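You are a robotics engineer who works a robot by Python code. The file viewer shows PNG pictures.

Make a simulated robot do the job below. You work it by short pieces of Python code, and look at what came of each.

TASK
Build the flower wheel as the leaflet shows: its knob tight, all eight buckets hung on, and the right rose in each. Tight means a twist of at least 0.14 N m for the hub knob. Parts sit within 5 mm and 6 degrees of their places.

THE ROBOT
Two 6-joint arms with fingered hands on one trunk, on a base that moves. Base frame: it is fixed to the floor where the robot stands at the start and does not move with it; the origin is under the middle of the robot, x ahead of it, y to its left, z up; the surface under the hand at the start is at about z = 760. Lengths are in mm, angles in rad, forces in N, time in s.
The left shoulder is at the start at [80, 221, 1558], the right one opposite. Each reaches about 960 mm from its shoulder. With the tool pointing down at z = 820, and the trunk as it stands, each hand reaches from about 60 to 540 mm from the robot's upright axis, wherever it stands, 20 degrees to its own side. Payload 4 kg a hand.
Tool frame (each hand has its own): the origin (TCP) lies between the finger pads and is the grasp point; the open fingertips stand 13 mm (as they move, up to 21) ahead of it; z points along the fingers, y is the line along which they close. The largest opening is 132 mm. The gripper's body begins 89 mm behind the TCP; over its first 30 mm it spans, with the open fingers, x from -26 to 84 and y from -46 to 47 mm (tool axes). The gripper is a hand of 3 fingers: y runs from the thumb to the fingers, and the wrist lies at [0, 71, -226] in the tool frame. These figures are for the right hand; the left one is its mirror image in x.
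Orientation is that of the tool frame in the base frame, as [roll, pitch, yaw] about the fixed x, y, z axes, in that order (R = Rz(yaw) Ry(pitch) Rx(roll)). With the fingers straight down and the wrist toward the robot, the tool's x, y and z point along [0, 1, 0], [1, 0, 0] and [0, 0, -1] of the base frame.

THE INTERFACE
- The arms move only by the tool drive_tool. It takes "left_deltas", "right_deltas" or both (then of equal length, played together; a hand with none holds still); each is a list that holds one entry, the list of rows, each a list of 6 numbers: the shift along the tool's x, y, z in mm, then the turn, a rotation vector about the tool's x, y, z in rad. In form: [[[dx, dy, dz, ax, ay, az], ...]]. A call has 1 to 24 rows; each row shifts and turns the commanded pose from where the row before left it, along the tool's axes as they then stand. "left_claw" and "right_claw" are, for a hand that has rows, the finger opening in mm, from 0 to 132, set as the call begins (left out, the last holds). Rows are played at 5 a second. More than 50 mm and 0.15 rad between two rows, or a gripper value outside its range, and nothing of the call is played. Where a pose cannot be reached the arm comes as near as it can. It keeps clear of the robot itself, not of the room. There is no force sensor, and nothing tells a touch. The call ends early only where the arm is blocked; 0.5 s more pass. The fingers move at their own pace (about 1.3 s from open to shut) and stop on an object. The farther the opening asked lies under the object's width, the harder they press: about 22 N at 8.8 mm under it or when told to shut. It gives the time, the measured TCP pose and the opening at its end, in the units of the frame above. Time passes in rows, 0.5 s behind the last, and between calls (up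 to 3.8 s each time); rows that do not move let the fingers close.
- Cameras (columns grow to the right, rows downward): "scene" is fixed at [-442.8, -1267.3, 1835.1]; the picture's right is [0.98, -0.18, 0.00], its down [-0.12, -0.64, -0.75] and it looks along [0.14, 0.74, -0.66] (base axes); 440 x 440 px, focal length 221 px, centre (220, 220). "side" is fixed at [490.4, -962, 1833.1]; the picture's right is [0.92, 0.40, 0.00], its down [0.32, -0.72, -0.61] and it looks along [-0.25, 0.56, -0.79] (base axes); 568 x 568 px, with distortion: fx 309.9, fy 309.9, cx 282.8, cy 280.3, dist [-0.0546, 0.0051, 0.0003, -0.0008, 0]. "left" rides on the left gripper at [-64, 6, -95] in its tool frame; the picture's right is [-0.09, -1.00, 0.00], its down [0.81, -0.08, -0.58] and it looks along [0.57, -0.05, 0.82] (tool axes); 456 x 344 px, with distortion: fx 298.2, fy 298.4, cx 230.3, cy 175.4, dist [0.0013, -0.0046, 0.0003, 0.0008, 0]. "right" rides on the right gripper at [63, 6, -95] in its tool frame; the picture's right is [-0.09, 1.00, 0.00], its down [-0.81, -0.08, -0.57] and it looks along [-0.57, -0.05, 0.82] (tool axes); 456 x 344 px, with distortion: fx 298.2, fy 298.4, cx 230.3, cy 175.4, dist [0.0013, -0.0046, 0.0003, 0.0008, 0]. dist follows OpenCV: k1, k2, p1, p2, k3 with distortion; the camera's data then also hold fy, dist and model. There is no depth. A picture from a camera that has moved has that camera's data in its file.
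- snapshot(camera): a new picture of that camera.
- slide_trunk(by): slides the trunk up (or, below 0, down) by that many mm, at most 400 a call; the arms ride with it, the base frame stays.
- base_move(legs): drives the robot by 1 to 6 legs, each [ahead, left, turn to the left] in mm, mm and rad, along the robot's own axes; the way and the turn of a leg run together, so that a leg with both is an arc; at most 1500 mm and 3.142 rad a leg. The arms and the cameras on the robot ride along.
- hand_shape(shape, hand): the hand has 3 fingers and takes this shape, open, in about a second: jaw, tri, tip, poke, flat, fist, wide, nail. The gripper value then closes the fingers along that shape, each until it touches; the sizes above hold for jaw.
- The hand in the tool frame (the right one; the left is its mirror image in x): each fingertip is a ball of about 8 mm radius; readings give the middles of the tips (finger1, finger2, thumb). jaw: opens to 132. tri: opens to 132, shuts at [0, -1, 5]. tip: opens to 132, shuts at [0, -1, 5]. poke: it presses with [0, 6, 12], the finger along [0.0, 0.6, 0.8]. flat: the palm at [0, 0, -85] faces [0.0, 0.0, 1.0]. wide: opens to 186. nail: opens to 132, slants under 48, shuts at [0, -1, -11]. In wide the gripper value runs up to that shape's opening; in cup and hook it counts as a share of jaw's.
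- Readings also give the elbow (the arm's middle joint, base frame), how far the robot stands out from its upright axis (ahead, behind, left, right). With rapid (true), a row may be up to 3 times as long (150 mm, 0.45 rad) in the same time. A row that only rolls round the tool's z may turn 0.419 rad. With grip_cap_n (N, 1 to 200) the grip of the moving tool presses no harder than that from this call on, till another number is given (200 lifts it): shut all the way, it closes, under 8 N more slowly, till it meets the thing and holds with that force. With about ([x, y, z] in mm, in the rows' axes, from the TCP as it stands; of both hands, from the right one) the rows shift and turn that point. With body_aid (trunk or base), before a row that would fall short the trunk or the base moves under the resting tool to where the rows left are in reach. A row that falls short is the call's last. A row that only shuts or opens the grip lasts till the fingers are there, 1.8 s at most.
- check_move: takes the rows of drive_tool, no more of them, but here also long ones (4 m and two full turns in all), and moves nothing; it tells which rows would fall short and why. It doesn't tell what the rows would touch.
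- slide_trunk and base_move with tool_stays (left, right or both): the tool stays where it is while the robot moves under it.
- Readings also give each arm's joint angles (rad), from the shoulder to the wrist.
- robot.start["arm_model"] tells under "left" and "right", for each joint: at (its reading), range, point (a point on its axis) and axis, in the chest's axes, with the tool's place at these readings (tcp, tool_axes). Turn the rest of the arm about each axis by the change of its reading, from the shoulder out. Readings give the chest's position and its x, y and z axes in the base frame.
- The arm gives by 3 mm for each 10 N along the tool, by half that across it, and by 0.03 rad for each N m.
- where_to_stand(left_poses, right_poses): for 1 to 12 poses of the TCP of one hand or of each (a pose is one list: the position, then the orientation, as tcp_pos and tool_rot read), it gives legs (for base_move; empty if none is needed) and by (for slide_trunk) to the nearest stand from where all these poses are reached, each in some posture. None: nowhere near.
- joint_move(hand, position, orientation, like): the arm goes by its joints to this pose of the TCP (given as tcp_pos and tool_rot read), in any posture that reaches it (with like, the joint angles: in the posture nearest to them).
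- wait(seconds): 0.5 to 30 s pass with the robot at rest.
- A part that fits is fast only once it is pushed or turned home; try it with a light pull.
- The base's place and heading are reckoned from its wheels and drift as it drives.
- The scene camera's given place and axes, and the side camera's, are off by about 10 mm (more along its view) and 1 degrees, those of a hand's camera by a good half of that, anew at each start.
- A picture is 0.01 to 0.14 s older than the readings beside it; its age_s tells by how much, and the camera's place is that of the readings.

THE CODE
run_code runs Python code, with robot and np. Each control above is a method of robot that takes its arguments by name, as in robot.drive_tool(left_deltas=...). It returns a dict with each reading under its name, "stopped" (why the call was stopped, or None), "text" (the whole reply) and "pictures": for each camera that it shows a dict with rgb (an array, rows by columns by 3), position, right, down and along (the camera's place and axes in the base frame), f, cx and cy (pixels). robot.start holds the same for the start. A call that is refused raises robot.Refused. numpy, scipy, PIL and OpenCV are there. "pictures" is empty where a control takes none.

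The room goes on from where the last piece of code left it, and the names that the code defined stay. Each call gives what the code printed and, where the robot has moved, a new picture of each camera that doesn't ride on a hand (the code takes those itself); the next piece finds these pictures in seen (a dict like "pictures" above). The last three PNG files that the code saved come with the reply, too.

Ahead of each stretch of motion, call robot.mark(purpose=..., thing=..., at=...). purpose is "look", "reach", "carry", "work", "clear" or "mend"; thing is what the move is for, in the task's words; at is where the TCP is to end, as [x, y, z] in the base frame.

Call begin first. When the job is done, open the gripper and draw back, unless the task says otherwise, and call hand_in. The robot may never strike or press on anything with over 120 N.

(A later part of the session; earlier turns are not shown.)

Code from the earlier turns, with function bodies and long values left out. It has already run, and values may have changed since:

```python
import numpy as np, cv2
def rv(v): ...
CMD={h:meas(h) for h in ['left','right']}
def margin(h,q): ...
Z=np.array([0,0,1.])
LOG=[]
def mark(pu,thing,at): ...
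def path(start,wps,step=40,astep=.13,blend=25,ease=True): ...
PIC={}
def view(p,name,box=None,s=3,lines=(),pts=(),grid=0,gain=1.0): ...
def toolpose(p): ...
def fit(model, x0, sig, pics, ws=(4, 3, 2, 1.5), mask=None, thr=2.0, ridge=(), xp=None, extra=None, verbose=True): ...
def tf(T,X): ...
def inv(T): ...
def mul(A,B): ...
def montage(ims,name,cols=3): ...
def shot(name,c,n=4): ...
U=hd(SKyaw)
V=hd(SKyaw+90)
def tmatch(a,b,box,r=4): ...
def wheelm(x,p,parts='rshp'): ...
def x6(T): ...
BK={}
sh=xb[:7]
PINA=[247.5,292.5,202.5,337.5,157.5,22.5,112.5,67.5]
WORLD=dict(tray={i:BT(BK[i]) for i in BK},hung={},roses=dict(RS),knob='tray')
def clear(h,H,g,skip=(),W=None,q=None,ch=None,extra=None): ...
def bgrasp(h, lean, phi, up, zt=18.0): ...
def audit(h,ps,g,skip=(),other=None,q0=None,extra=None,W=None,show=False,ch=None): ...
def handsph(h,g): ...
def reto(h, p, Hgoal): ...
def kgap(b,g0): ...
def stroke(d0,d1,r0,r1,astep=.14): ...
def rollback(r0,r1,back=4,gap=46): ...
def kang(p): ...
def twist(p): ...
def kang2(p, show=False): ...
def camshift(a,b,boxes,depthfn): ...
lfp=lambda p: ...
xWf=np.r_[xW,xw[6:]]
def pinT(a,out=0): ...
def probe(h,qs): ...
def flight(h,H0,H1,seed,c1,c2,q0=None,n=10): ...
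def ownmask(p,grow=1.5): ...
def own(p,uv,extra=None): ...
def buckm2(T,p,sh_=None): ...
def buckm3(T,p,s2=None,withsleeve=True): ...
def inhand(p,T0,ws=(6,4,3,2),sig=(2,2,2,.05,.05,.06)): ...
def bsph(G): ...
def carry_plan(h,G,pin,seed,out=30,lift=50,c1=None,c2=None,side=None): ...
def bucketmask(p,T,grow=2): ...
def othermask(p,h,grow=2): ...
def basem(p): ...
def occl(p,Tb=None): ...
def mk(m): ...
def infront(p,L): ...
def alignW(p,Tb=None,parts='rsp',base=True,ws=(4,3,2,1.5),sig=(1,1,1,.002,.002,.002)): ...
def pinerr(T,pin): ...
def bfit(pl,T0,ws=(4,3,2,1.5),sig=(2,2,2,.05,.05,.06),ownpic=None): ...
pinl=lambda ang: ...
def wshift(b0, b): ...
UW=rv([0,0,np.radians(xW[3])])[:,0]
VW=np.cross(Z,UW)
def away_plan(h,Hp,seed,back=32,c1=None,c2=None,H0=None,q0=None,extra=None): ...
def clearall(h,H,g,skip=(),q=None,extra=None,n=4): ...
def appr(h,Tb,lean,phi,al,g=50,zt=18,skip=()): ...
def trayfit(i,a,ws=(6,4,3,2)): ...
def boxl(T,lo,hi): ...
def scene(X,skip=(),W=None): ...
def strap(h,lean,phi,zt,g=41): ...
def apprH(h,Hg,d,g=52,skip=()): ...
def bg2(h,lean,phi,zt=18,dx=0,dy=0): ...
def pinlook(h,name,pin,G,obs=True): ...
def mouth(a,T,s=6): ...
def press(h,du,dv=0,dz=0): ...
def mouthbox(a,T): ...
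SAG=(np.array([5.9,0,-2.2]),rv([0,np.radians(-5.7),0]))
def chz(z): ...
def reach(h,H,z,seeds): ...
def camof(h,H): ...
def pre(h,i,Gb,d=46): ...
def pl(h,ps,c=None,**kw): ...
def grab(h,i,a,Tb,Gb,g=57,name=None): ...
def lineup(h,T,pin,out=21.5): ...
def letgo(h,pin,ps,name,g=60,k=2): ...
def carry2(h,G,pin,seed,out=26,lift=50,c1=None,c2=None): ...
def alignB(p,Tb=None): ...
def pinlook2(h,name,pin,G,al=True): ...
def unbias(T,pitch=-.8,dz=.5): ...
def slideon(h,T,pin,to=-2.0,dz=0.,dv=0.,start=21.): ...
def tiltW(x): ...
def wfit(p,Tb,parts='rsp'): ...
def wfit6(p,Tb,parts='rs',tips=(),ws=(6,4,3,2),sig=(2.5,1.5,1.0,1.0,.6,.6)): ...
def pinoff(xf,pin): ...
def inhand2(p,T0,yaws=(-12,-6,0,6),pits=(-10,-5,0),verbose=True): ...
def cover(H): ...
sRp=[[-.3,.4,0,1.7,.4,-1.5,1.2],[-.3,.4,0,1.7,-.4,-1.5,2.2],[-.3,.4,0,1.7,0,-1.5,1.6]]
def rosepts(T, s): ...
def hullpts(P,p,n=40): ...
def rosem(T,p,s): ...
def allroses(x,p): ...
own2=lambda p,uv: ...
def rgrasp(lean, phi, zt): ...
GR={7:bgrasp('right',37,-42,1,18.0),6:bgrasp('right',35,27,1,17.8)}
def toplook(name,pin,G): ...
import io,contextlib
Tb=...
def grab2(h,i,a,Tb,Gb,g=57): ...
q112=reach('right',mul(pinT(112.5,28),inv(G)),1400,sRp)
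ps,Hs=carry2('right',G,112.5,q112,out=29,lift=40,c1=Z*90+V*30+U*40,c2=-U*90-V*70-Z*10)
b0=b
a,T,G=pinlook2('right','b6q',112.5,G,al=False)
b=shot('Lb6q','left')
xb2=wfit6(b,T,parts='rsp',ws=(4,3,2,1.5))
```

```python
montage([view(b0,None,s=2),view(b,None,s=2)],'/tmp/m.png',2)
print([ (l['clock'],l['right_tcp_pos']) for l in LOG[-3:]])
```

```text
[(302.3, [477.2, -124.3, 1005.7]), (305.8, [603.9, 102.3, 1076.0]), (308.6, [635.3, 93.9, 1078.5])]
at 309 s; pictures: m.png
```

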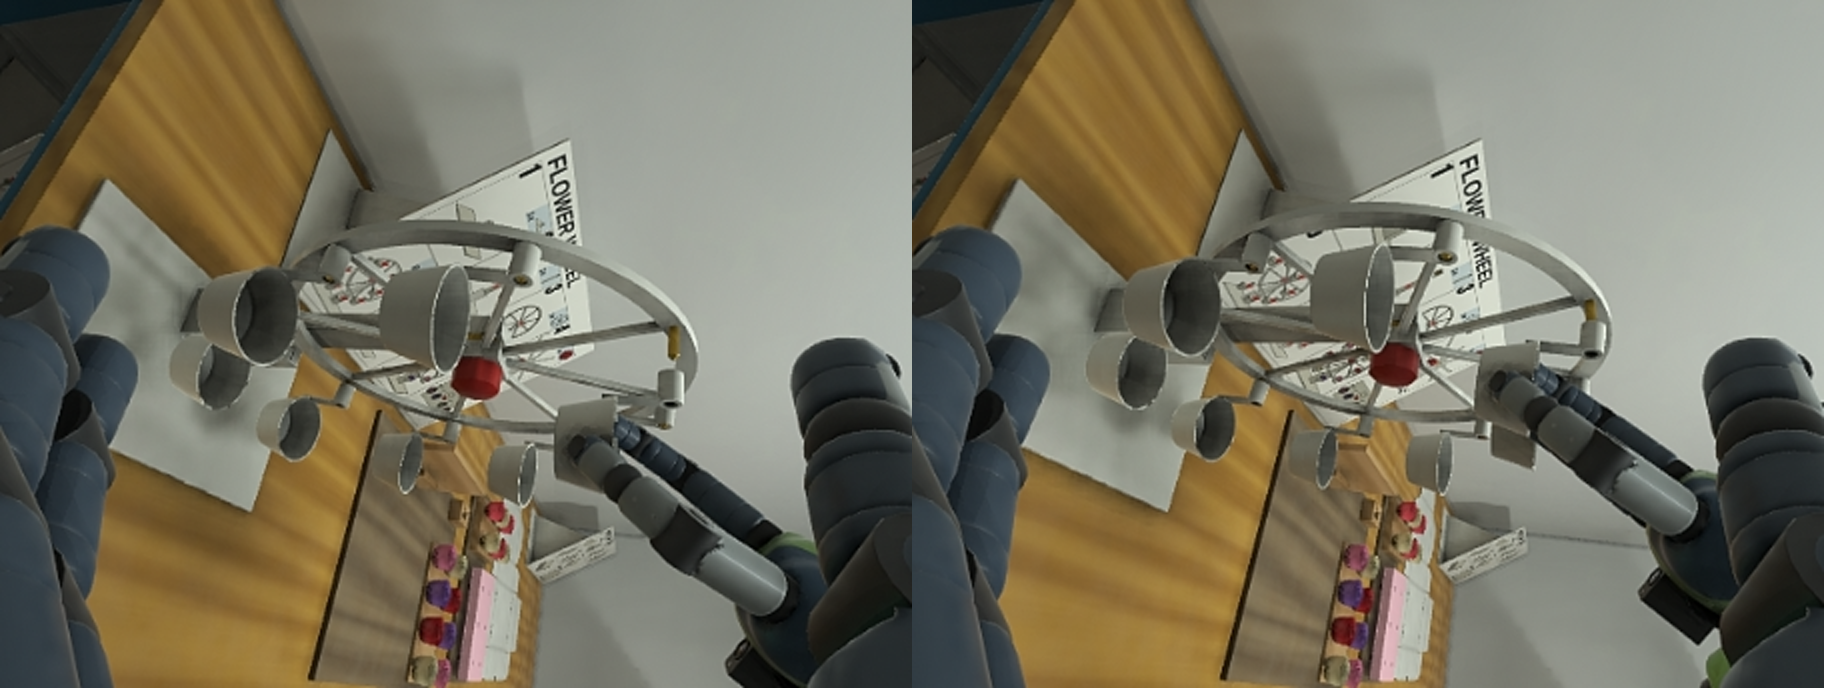

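```python
H0=CMD['right']; Hc=(H0[0]-UW*13-Z*1.2,H0[1])
mark('mend','bucket',Hc[0])
pl('right',path(H0,[Hc],step=2.0,ease=False)+[Hc])
a,T,G=pinlook2('right','b6r',112.5,G,al=False)
b=shot('Lb6r','left'); xb2=wfit6(b,T,parts='rsp',ws=(6,4,3,2,1.5)); print('pin by observer',pinoff(xb2,112.5))
xf=wfit6(a,T); print('pin by own cam',pinoff(xf,112.5))
print('base',tmatch(b0,b,[38,85,65,115]),tmatch(b0,b,[112,235,140,262]))
montage([view(a,None,(210,0,350,110),s=5),view(b,None,(315,150,360,205),s=10,grid=5)],'/tmp/m.png',2)
```

```text
right t 310.7 pos [ 623.5   98.8 1077.6] err [-0.141  0.414  1.737] rot err [ 0.004 -0.002 -0.006] gap 39.3 q [-0.49   0.443  0.     1.819  0.487 -1.504  1.827]
Rb6r cam-tool minus cmd [-1.6 -1.   0.6] [ 2.1  0.2 -7.6]
fit [ 0.197 -0.207  0.293 -0.011  0.029  0.003] 
 sd [0.047 0.068 0.147 0.004 0.003 0.005] [('Rb6r', 102, 0.24)]
raw (array([-12.61,  -0.28,   2.04]), array([ 0.2, -3.3, -1.1]))
by readings (array([-11.67,   1.51,   3.25]), array([ 0.3, -3.4, -1. ]))
aligned (array([-12.61,  -0.28,   2.04]), array([ 0.2, -3.3, -1.1]))
Lb6r cam-tool minus cmd [-2.3 -1.   1.5] [-0.1 -3.8  1.3]
fit [-0.456 -0.077  0.154  0.271  0.856 -0.417] 
 sd [0.273 0.495 0.175 0.087 0.147 0.09 ] [('Lb6r', 172, 0.16)]
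pin by observer [-1.56 -1.94  0.78]
fit [-2.089  0.487  0.488  0.136  0.369 -0.314] 
 sd [0.253 0.187 0.477 0.123 0.2   0.205] [('Rb6r', 48, 0.25)]
pin by own cam [-2.86 -0.32  0.73]
base [-0.034 -0.021  0.995] [-0.015  0.007  0.997]
at 311 s; pictures: scene, side, m.png
```

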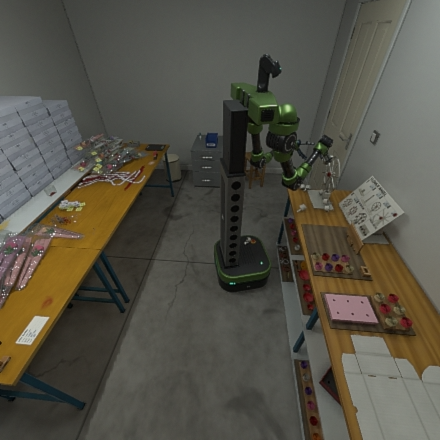

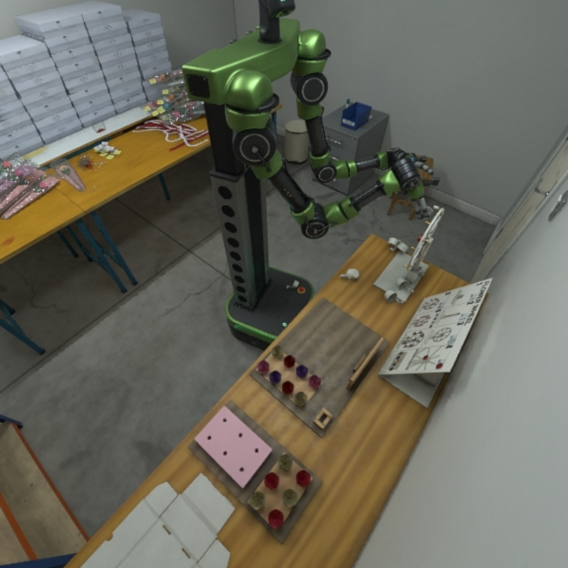

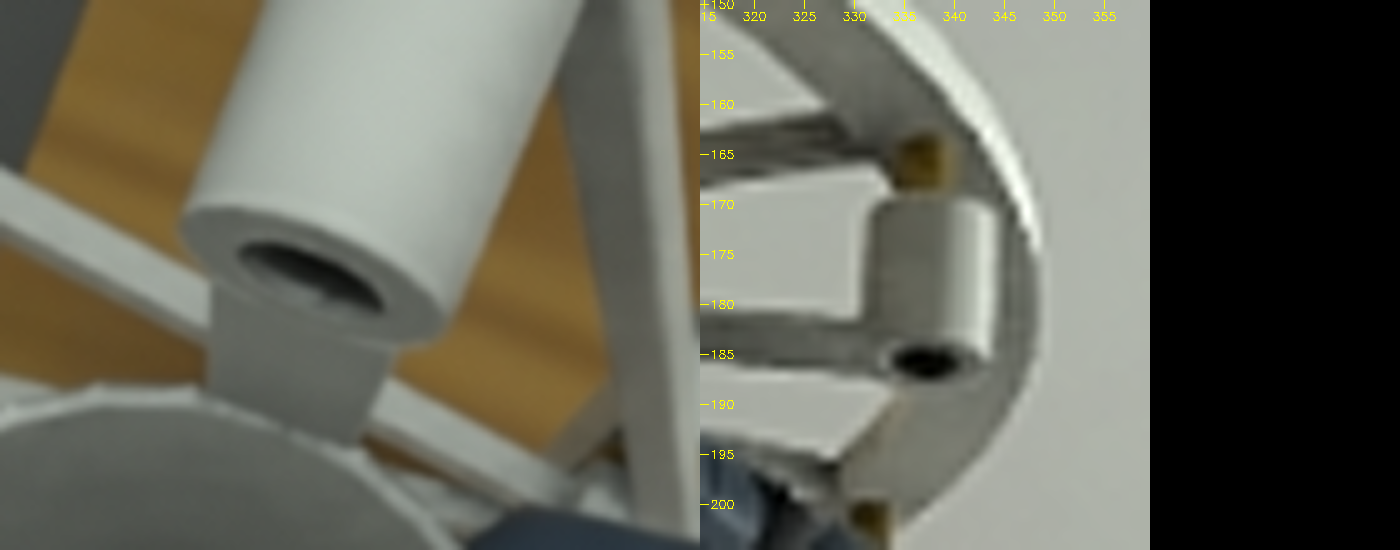

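```python
s=shot('S12','side',8); c=shot('C12','scene',8)
view(b,'/tmp/m.png',s=2.6,grid=20)
view(s,'/tmp/a.png',(215,195,465,365),6,grid=10)
view(c,'/tmp/b.png',(200,140,360,310),7,grid=10,gain=1.4)
```

```text
at 311 s; pictures: m.png, a.png, b.png
```

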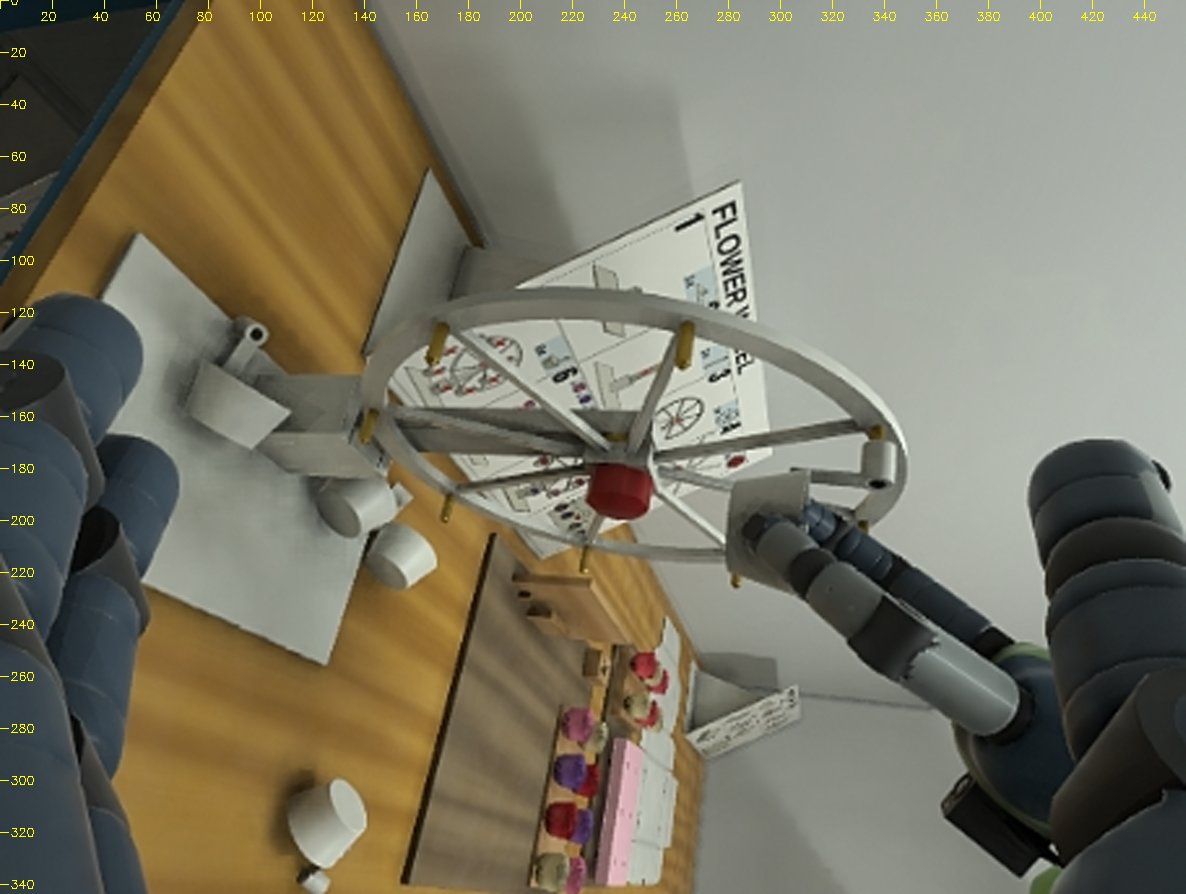

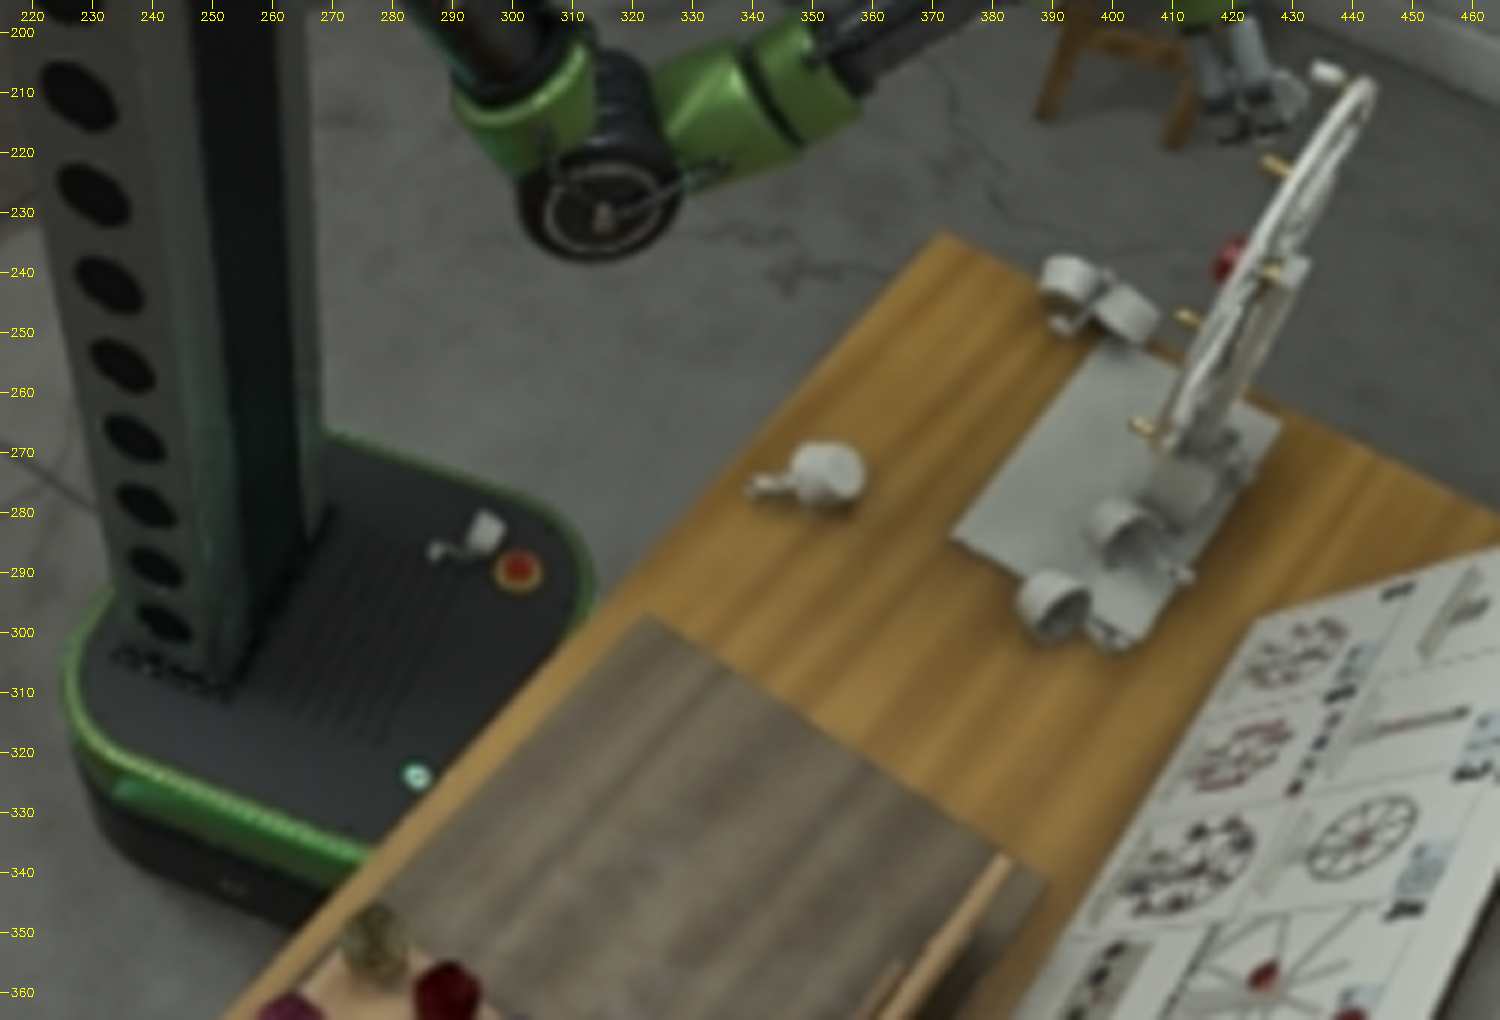

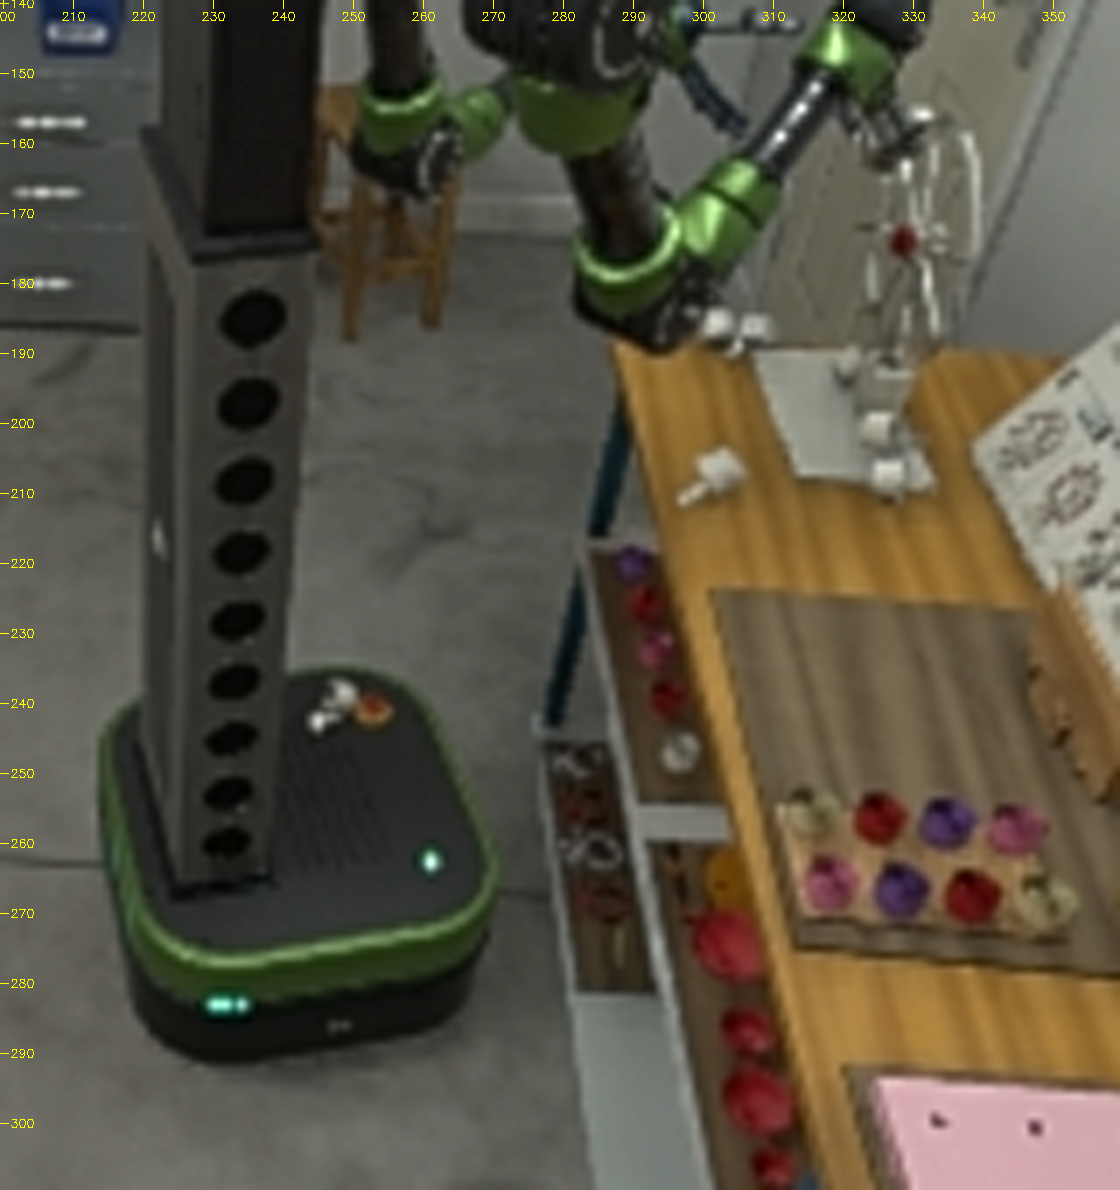

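```python
WORLD['hung']={}
Wall={**WORLD,'hung':{p:mul(pinT(p),SAG) for p in PINA},'roses':{}}
def clearW(h,H,g,W,skip=(),extra=None,n=3):
    S=handsph(h,g); X=tf(H,S[:,:3]); r=S[:,3]
    if extra is not None: X=np.r_[X,tf(H,extra[:,:3])]; r=np.r_[r,extra[:,3]]
    o={k:(v-r).min() for k,v in scene(X,skip,W).items()}
    return [(k,round(float(o[k]),1)) for k in sorted(o,key=o.get)[:n]]
sLp=[[0,.4,0,1.4,.8,-1.6,.9],[0,.4,0,1.4,.8,-1.6,0],[-.3,.3,0,1.5,0,-1.4,1.5]]
for h,sd_ in (('right',sRp),('left',sLp)):
  print(h)
  for pin in (157.5,22.5,202.5,337.5,247.5,292.5):
    for lean in (35,45):
        row=[]
        for phi in (-40,-28,-15,0,15,28,40):
            Gb=bgrasp(h,lean,phi,1,18); H=mul(pinT(pin,-2),Gb)
            c=clearW(h,H,56,Wall,skip=['h%g'%pin],n=1)[0]; q=reach(h,mul(pinT(pin,50),Gb),1400,sd_)
            row.append('%5.1f %-6s %s'%(c[1],c[0],'  --' if q is None else '%.2f'%margin(h,q)))
        print('%5.1f'%pin,lean,'|'.join(row))
```

```text
right
157.5 35  12.5 wheel    --| 20.3 wheel  0.04| 12.1 h112.5 0.30|  0.2 h112.5 0.63| -8.3 h112.5 0.84|-12.1 h112.5 0.75|-16.1 h112.5 0.63
157.5 45  12.5 wheel    --| 20.3 wheel  0.00| 18.4 h112.5 0.27|  7.0 h112.5 0.62| -3.7 h112.5 0.91| -9.9 h112.5 0.88|-17.1 h112.5 0.79
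 22.5 35 -19.5 h67.5  0.18|-12.3 h67.5  0.38| -1.0 h67.5  0.43|  8.5 h67.5  0.39| 18.9 wheel  0.39| 10.7 wheel  0.43|  3.6 wheel  0.27
 22.5 45 -11.3 h67.5  0.16| -5.2 h67.5  0.36|  5.6 h67.5  0.44| 16.2 h67.5  0.37| 20.2 wheel  0.36| 12.2 wheel  0.39|  5.0 wheel  0.42
202.5 35  -1.8 h157.5   --| -1.8 h157.5   --| -1.8 h157.5 0.19| -1.8 h157.5 0.61| -1.8 h157.5 1.03| -1.8 h157.5 0.99| -7.6 h67.5  0.85
202.5 45  -3.6 h157.5   --| -3.4 h157.5   --| -3.3 h157.5 0.09| -3.2 h157.5 0.54| -3.2 h157.5 1.05| -3.3 h157.5 1.11| -3.5 h157.5 1.01
337.5 35  -1.8 h22.5  0.03| -1.8 h22.5  0.29| -1.8 h22.5  0.62| -1.8 h22.5  0.60| -1.8 h22.5  0.60| -1.8 h22.5  0.63| -1.8 h22.5  0.46
337.5 45  -3.6 h22.5    --| -3.4 h22.5  0.20| -3.3 h22.5  0.55| -3.2 h22.5  0.60| -3.2 h22.5  0.59| -3.3 h22.5  0.62| -3.5 h22.5  0.61
247.5 35 -19.5 h202.5   --|-12.3 h202.5   --| -1.0 h202.5 0.22|  8.5 h202.5 0.71| 13.3 socket 1.14|  7.0 socket 1.06| -7.6 h22.5  0.89
247.5 45 -11.3 h202.5   --| -5.2 h202.5   --|  5.6 h202.5 0.06| 16.2 h202.5 0.60| 14.7 h292.5 1.13|  7.9 h292.5 1.12|  4.3 socket 1.04
292.5 35   7.3 socket   --| 13.8 socket 0.06| 12.1 h337.5 0.43|  0.2 h337.5 0.92| -8.3 h337.5 0.91|-12.1 h337.5 0.91|-16.1 h337.5 0.73
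292.5 45   7.3 socket   --| 12.4 h247.5   --| 14.1 h247.5 0.27|  7.0 h337.5 0.87| -3.7 h337.5 0.91| -9.9 h337.5 0.92|-17.1 h337.5 0.87
left
157.5 35   3.5 wheel    --| 10.6 wheel    --| 18.7 wheel  0.03|  8.5 h112.5 0.23| -1.4 h112.5 0.42|-12.1 h112.5 0.51|-19.1 h112.5 0.50
157.5 45   4.9 wheel    --| 12.1 wheel    --| 20.1 wheel  0.14| 16.1 h112.5 0.36|  5.3 h112.5 0.50| -5.4 h112.5 0.47|-11.4 h112.5 0.47
 22.5 35 -16.4 h67.5  0.06|-12.4 h67.5  0.21| -8.1 h67.5  0.38|  0.0 h67.5  0.55| 12.0 h67.5  0.54| 20.5 wheel  0.56| 12.7 wheel  0.54
 22.5 45 -17.4 h67.5  0.16|-10.1 h67.5  0.34| -3.5 h67.5  0.54|  6.9 h67.5  0.50| 18.4 h67.5  0.50| 20.5 wheel  0.55| 12.7 wheel  0.53
202.5 35  -1.8 h157.5   --| -1.8 h157.5 0.02| -1.8 h157.5 0.19| -1.8 h157.5 0.41| -1.8 h157.5 0.63| -1.8 h157.5 0.71| -1.8 h157.5 0.70
202.5 45  -3.4 h157.5   --| -3.3 h157.5 0.09| -3.2 h157.5 0.28| -3.2 h157.5 0.53| -3.4 h157.5 0.72| -3.5 h157.5 0.69| -3.7 h157.5 0.69
337.5 35  -8.4 h112.5 0.22| -1.8 h22.5  0.39| -1.8 h22.5  0.58| -1.8 h22.5  0.75| -1.8 h22.5  0.74| -1.8 h22.5  0.76| -1.8 h22.5  0.50
337.5 45  -3.4 h22.5  0.31| -3.3 h22.5  0.51| -3.2 h22.5  0.73| -3.2 h22.5  0.73| -3.4 h22.5  0.73| -3.5 h22.5  0.77| -3.7 h22.5  0.42
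247.5 35 -16.4 h202.5 0.09|-12.4 h202.5 0.23| -8.1 h202.5 0.42|  0.0 h202.5 0.65| 12.0 h202.5 0.89| 13.8 socket 0.87|  7.3 socket 0.87
247.5 45 -17.4 h202.5 0.13|-10.1 h202.5 0.30| -3.5 h202.5 0.51|  6.9 h202.5 0.79| 14.4 h292.5 0.88| 12.7 h292.5 0.87|  7.3 socket 0.89
292.5 35  -8.4 h157.5 0.23|  7.0 socket 0.39| 13.3 socket 0.59|  8.5 h337.5 0.83| -1.4 h337.5 0.88|-12.1 h337.5 0.89|-19.1 h337.5 0.69
292.5 45   4.1 socket 0.29|  7.6 h247.5 0.48| 14.6 h247.5 0.71| 16.1 h337.5 0.90|  5.3 h337.5 0.88| -5.4 h337.5 0.90|-11.4 h337.5 0.57
at 311 s; pictures: none, as the robot has not moved
```

```python
BREF=PIC['Lb6p']
def wheelback(b,ref=None):
    # shift of the wheel's top and of the base's front corner in the observer's picture
    ref=ref or BREF; t=tmatch(ref,b,[283,124,315,146],r=16); k=tmatch(ref,b,[222,176,254,203],r=12); f=tmatch(ref,b,[112,235,140,262]); return t.round(2),k.round(2),f.round(2)
b=shot('Lb6r2','left'); print(wheelback(b))
def stepon(h,du,dz=0,dv=0,name='x',purpose='work'):
    Hc=(CMD[h][0]+UW*du+VW*dv+Z*dz,CMD[h][1]); mark(purpose,'bucket',Hc[0])
    pl(h,path(CMD[h],[Hc],step=2.0,ease=False),quiet=True)
    a=shot('R'+name,'right'); b=shot('L'+name,'left'); w=wheelback(b); print(name,w); return a,b,w
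a,b,w=stepon('right',2.0,-2.0,-0.3,'b6s')
ims=[view(b,None,(315,150,360,205),s=9,grid=5)]
if w[1][1]>-2.5 and abs(w[2][0])<.4:
    a,b,w=stepon('right',3.5,0,0,'b6t'); ims.append(view(b,None,(315,150,360,205),s=9,grid=5))
T=inhand(a,mul(toolpose(a),G)); print(pinerr(T,112.5)); G=mul(inv(toolpose(a)),T)
montage(ims+[view(a,None,(210,0,350,110),s=4.4)],'/tmp/m.png',3)
```

```text
Lb6r2 cam-tool minus cmd [-2.3 -1.   1.5] [-0.1 -3.8  1.3]
(array([0.01, 0.09, 0.98]), array([-0.  ,  0.01,  0.93]), array([-0.01,  0.01,  1.  ]))
Rb6s cam-tool minus cmd [ 0.2 -0.8  2.6] [ 2.1 -1.5 -6.9]
Lb6s cam-tool minus cmd [-2.3 -1.   1.5] [-0.1 -3.8  1.3]
b6s (array([ 0.11, -0.1 ,  0.96]), array([0.09, 0.01, 0.94]), array([-0.01, -0.  ,  1.  ]))
Rb6t cam-tool minus cmd [-0.3 -1.  -0.6] [ 1.9 -1.6 -5.5]
Lb6t cam-tool minus cmd [-2.4 -0.9  1.5] [-0.1 -3.8  1.4]
b6t (array([ 0.1 , -0.25,  0.83]), array([ 0.4 , -0.45,  0.88]), array([ 0.01, -0.06,  0.99]))
fit [ 0.033 -0.021  0.363  0.013 -0.033  0.004] 
 sd [0.052 0.075 0.156 0.004 0.003 0.006] [('Rb6t', 101, 0.2)]
(array([-7.21, -0.43,  0.57]), array([ 1. , -5.3, -0.7]))
at 313 s; pictures: scene, side, m.png
```

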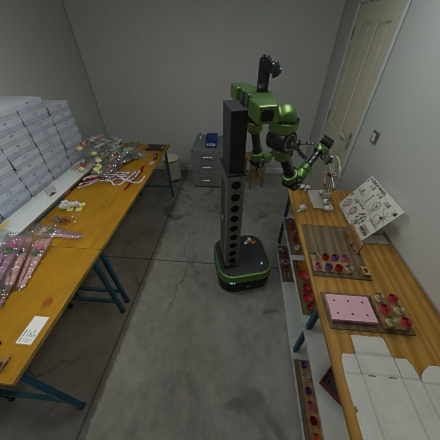

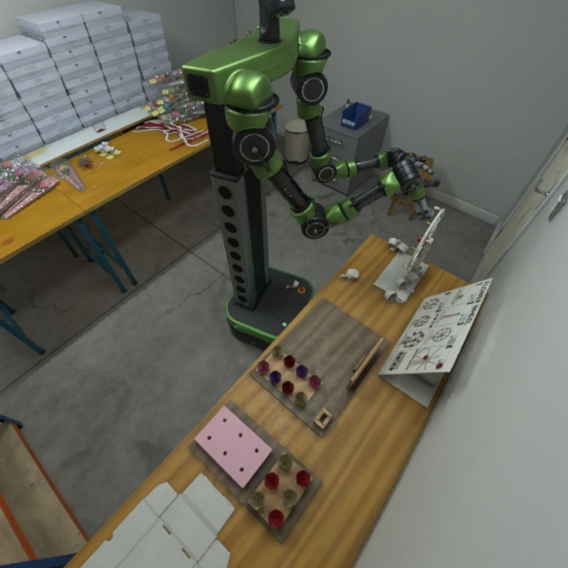

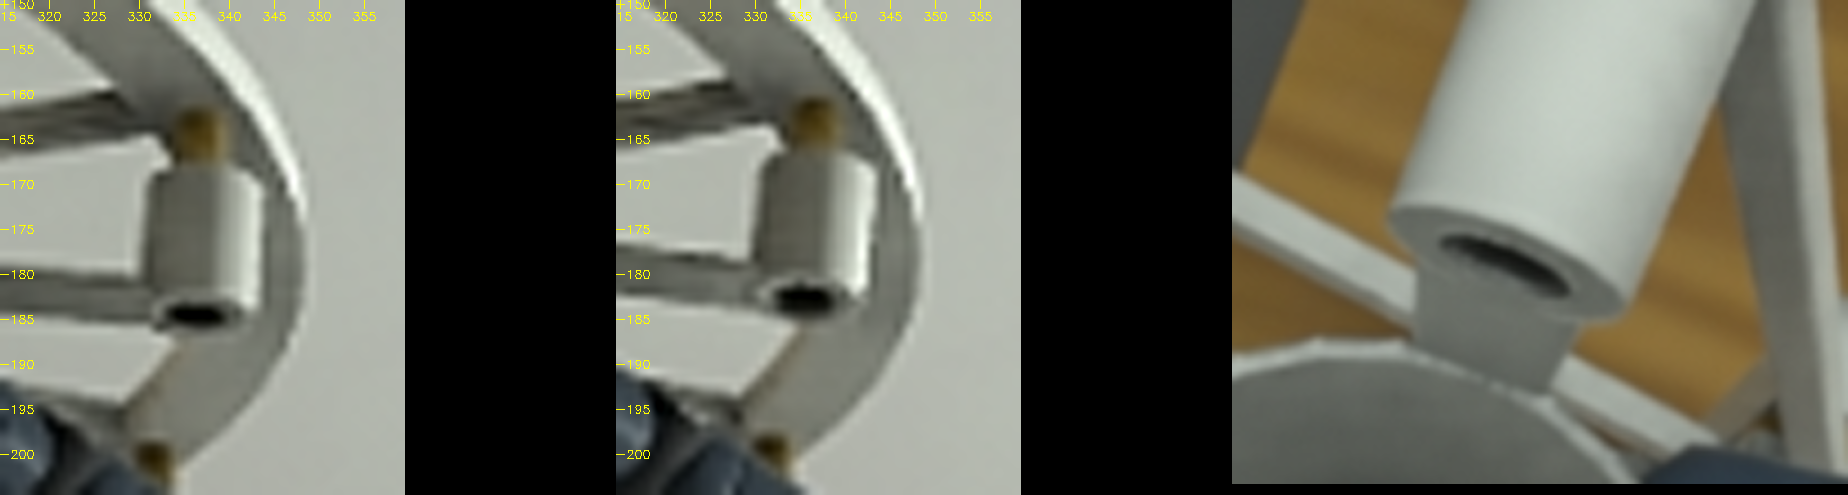

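```python
def wheelback(b,ref=None):
    ref=ref or BREF; k=tmatch(ref,b,[226,178,252,201],r=12); f=tmatch(ref,b,[112,235,140,262]); return k.round(2),f.round(2)
def turn_about(h,P,w,shift=0):
    R=rv(w); return (P+R@(CMD[h][0]-P)+shift,R@CMD[h][1])
P=tf(T,(37,0,sh[3])); P=P+(CMD['right'][0]-toolpose(a)[0])
Hc=turn_about('right',P,VW*np.radians(5.0)-UW*np.radians(.7),-UW*1.5-Z*.5)
mark('mend','bucket',Hc[0]); pl('right',path(CMD['right'],[Hc],step=1.5,astep=.025,ease=False)+[Hc])
a=shot('Rb6u','right'); b=shot('Lb6u','left'); print(wheelback(b))
T=inhand(a,mul(toolpose(a),G)); print(pinerr(T,112.5)); G=mul(inv(toolpose(a)),T)
ims=[view(b,None,(315,150,360,205),s=9,grid=5)]
a,b,w=stepon('right',3.5,0,0,'b6v'); ims.append(view(b,None,(315,150,360,205),s=9,grid=5))
T=inhand(a,mul(toolpose(a),G)); print(pinerr(T,112.5)); G=mul(inv(toolpose(a)),T)
montage(ims+[view(a,None,(210,0,350,110),s=4.4)],'/tmp/m.png',3)
```

```text
right t 313.8 pos [ 625.2   97.2 1078.5] err [ 0.91  -0.24   1.791] rot err [ 0.001 -0.004 -0.007] gap 39.5 q [-0.469  0.487  0.     1.775  0.538 -1.559  1.871]
Rb6u cam-tool minus cmd [ 0.  -1.4  0.2] [ 0.  -3.4 -5.3]
Lb6u cam-tool minus cmd [-2.3 -1.   1.6] [-0.1 -3.9  1.3]
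(array([ 0.32, -0.52,  0.89]), array([-0.09,  0.04,  0.97]))
fit [ 0.099 -0.008 -0.033 -0.005  0.01  -0.005] 
 sd [0.059 0.081 0.176 0.004 0.003 0.007] [('Rb6u', 99, 0.24)]
(array([-7.86, -0.64,  0.06]), array([-0.1,  0.1, -1. ]))
Rb6v cam-tool minus cmd [ 0.2 -1.3  0.7] [ 1.7 -1.6 -5.6]
Lb6v cam-tool minus cmd [-2.4 -1.   1.5] [-0.1 -3.8  1.4]
b6v (array([ 0.75, -0.85,  0.91]), array([-0.04,  0.01,  0.97]))
fit [-0.052 -0.085  0.001  0.01  -0.022  0.008] 
 sd [0.051 0.074 0.173 0.004 0.003 0.006] [('Rb6v', 100, 0.28)]
(array([-5.  , -0.75,  1.41]), array([ 0.5, -1. , -0.5]))
at 315 s; pictures: scene, side, m.png
```

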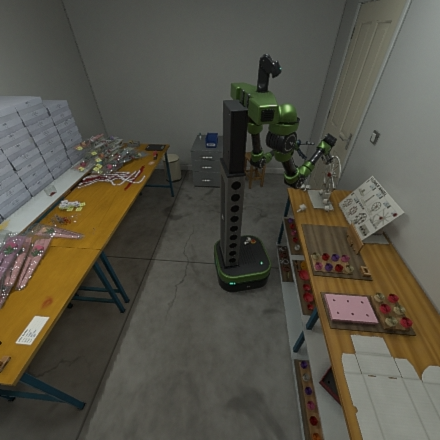

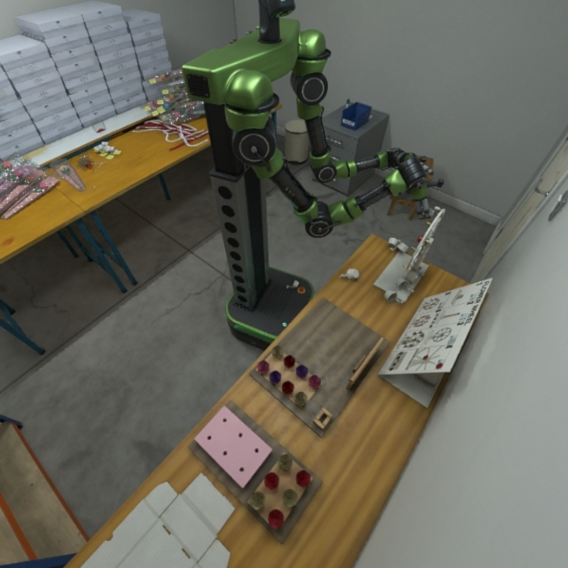

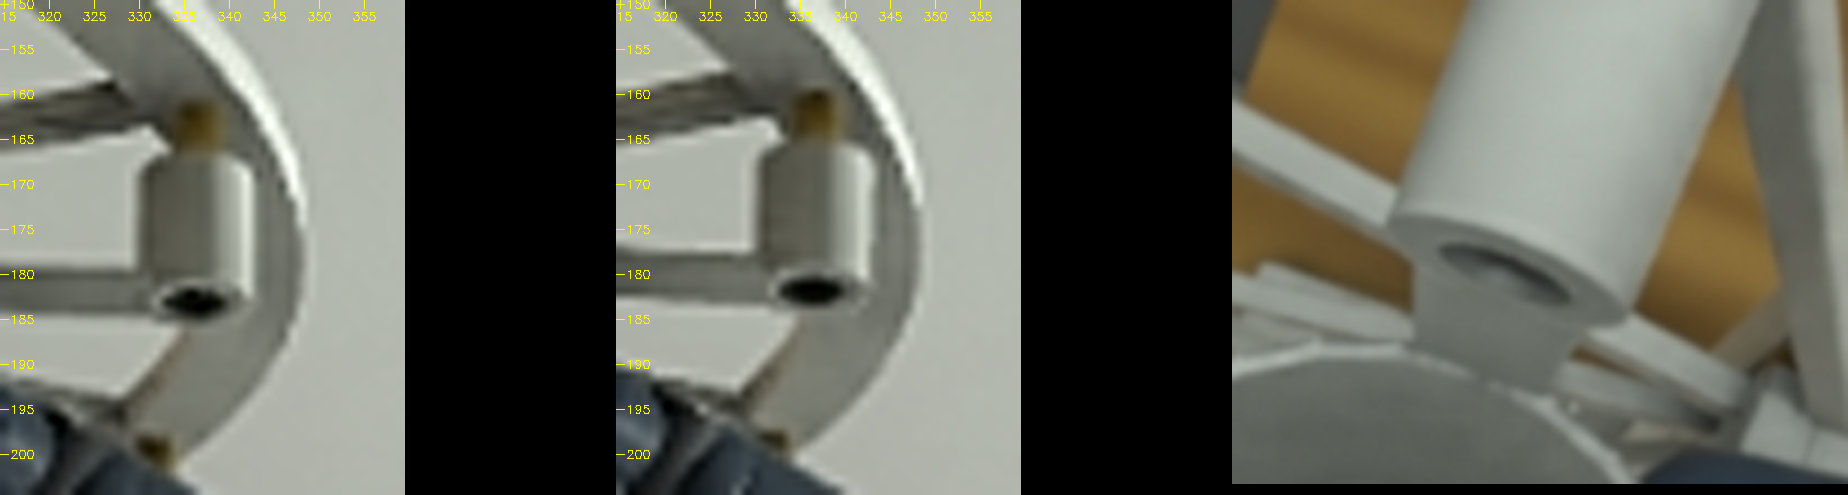

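```python
for nm in ('Rb6p','Rb6r','Rb6u','Rb6v'):
    p=PIC[nm]
    with contextlib.redirect_stdout(io.StringIO()):
        T_=inhand2(p,mul(toolpose(p),G),yaws=(0,),pits=(-3,0,3)); xf=wfit6(p,T_); pb=PIC['L'+nm[1:]]; xb=wfit6(pb,T_,parts='rsp',ws=(6,4,3,2,1.5))
    print(nm,'sleeve',pinerr(T_,112.5),'pin own',pinoff(xf,112.5),(xf[3:6]-xWf[3:6]).round(2),'obs',pinoff(xb,112.5),(xb[3:6]-xWf[3:6]).round(2),((xb[:3]-xWf[:3])@np.c_[UW,VW,Z]).round(2))
montage([view(a,None,s=2,lines=buckm3(T,a)+[(l,(0,255,0)) for l in infront(a,wheelm(xf,a,'rsp'))]),view(b,None,s=2)],'/tmp/m.png',2)
```

```text
Rb6p sleeve (array([-28.84,  -0.42,  -0.65]), array([-0.1, -0.5, -0.4])) pin own [-1.15  1.05 -0.5 ] [ 0.16 -0.14 -0.58] obs [-1.39 -0.77 -0.03] [-0.05  0.33 -0.53] [-0.32 -0.09 -0.19]
Rb6r sleeve (array([-12.63,  -0.29,   2.03]), array([ 0.2, -3.3, -1.2])) pin own [-2.96 -0.34  0.77] [ 0.16  0.38 -0.37] obs [-1.79 -1.64  0.74] [ 0.3   0.84 -0.43] [-0.63  0.21  0.12]
Rb6u sleeve (array([-7.82, -0.63,  0.04]), array([-0. ,  0.2, -0.9])) pin own [ 1.03 -0.23 -0.13] [0.03 0.05 0.43] obs [ 1.23 -1.77  0.51] [0.08 0.37 0.37] [ 0.53 -0.97  0.12]
Rb6v sleeve (array([-5.01, -0.76,  1.42]), array([ 0.5, -1. , -0.5])) pin own [ 4.21  2.18 -0.7 ] [-0.67 -0.24  0.93] obs [ 2.81 -2.24  0.72] [-0.12  0.47  0.78] [ 1.08 -1.27  0.16]
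at 315 s; pictures: m.png
```

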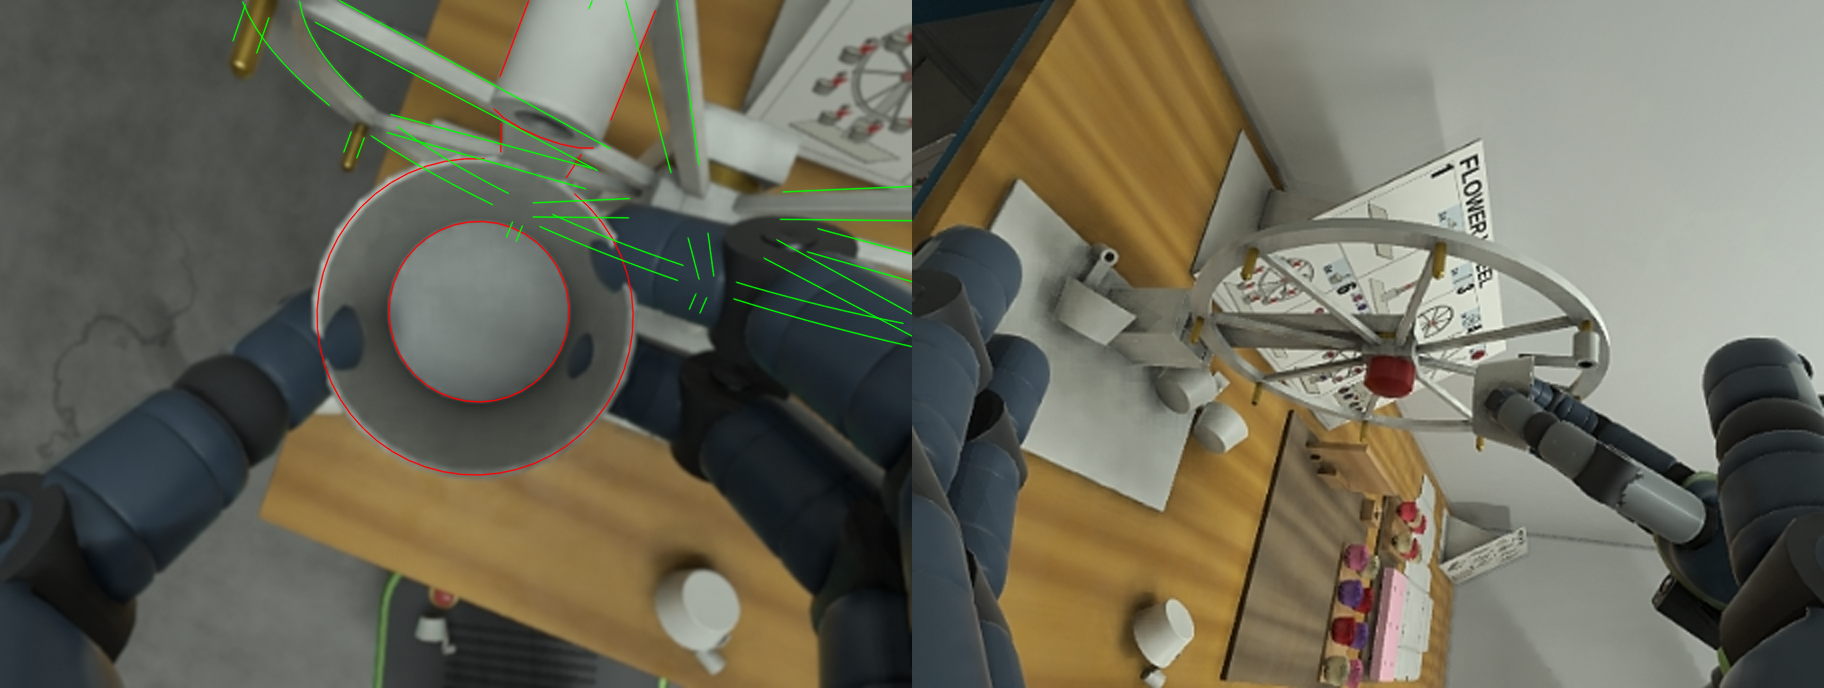

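```python
a,b,w=stepon('right',2.5,-1.2,1.5,'b6w'); ims=[view(b,None,(315,150,360,205),s=9,grid=5)]
def state(a,b,G,pin):
    with contextlib.redirect_stdout(io.StringIO()):
        T=inhand(a,mul(toolpose(a),G)); xb=wfit6(b,T,parts='rsp',ws=(6,4,3,2,1.5))
    e=pinerr(T,pin); po=pinoff(xb,pin); print('sleeve',e,'pin',po,'gap',round(po[0]-e[0][0],1)); return T,mul(inv(toolpose(a)),T),po,po[0]-e[0][0]
T,G,po,gap=state(a,b,G,112.5)
montage(ims+[view(a,None,(210,0,350,110),s=4.4)],'/tmp/m.png',2)
```

```text
Rb6w cam-tool minus cmd [-0.4 -1.9  1.2] [ 2.2 -2.7 -5.3]
Lb6w cam-tool minus cmd [-2.3 -1.   1.5] [-0.1 -3.8  1.3]
b6w (array([ 0.84, -1.05,  0.91]), array([-0.1 ,  0.11,  0.95]))
sleeve (array([-3.22, -0.12,  1.13]), array([ 0.8, -1.5, -0.5])) pin [ 3.46 -1.61  0.67] gap 6.7
at 315 s; pictures: scene, side, m.png
```

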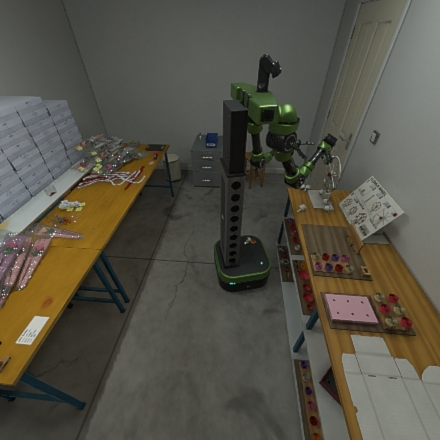

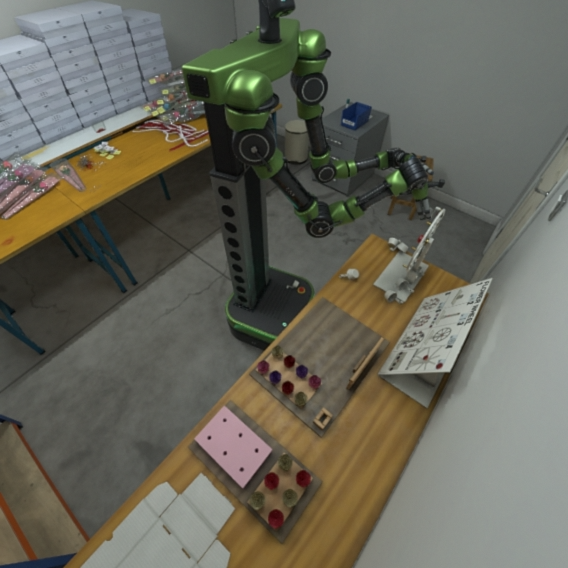

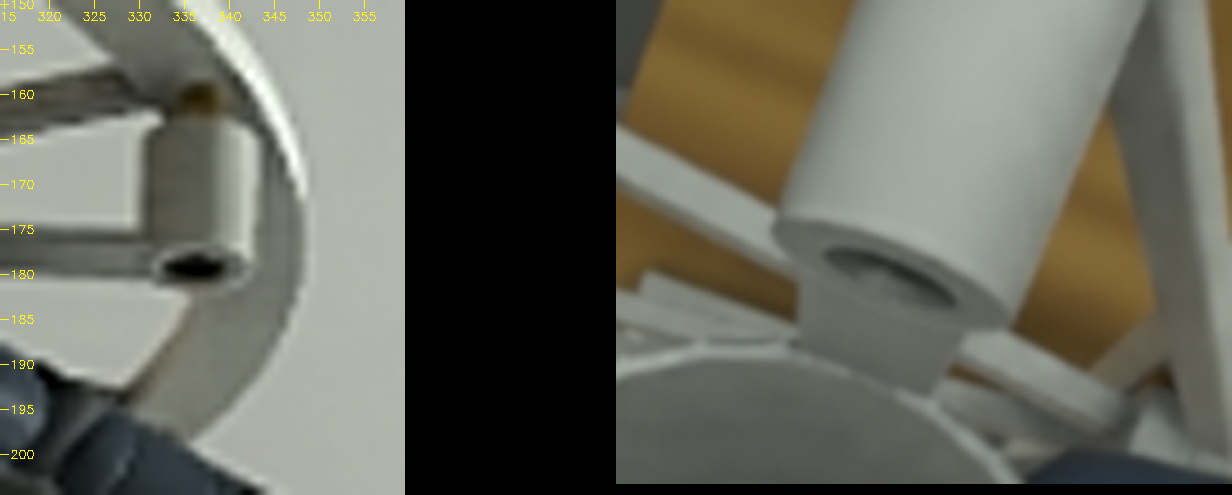

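```python
ims=[]
for k,(du,dz,dv) in enumerate(((3.0,-.9,.5),(3.0,-.3,0))):
    a,b,w=stepon('right',du,dz,dv,'b6x%d'%k); ims.append(view(b,None,(315,150,360,205),s=9,grid=5))
    T,G,po,gap=state(a,b,G,112.5)
    if po[0]>4.3 or w[1][0]>.3: break
montage(ims+[view(a,None,(210,0,350,110),s=4.4)],'/tmp/m.png',3)
```

```text
Rb6x0 cam-tool minus cmd [ 0.3 -2.2  0.8] [-0.6 -3.1 -4.7]
Lb6x0 cam-tool minus cmd [-2.3 -1.   1.5] [-0.1 -3.8  1.3]
b6x0 (array([ 0.7 , -1.32,  0.89]), array([-0.1 ,  0.06,  0.95]))
sleeve (array([0.07, 0.26, 0.49]), array([ 1. , -2.2, -0.3])) pin [ 3.87 -0.46  0.34] gap 3.8
Rb6x1 cam-tool minus cmd [ 0.1 -2.5  3.2] [ 0.6 -2.4 -4.1]
Lb6x1 cam-tool minus cmd [-2.4 -1.   1.6] [-0.1 -3.9  1.3]
b6x1 (array([ 0.9 , -1.61,  0.89]), array([-0.11,  0.08,  0.94]))
sleeve (array([ 3.02, -0.32,  3.33]), array([ 1.6, -2.6,  0.1])) pin [ 4.44 -1.12  0.71] gap 1.4
at 317 s; pictures: scene, side, m.png
```

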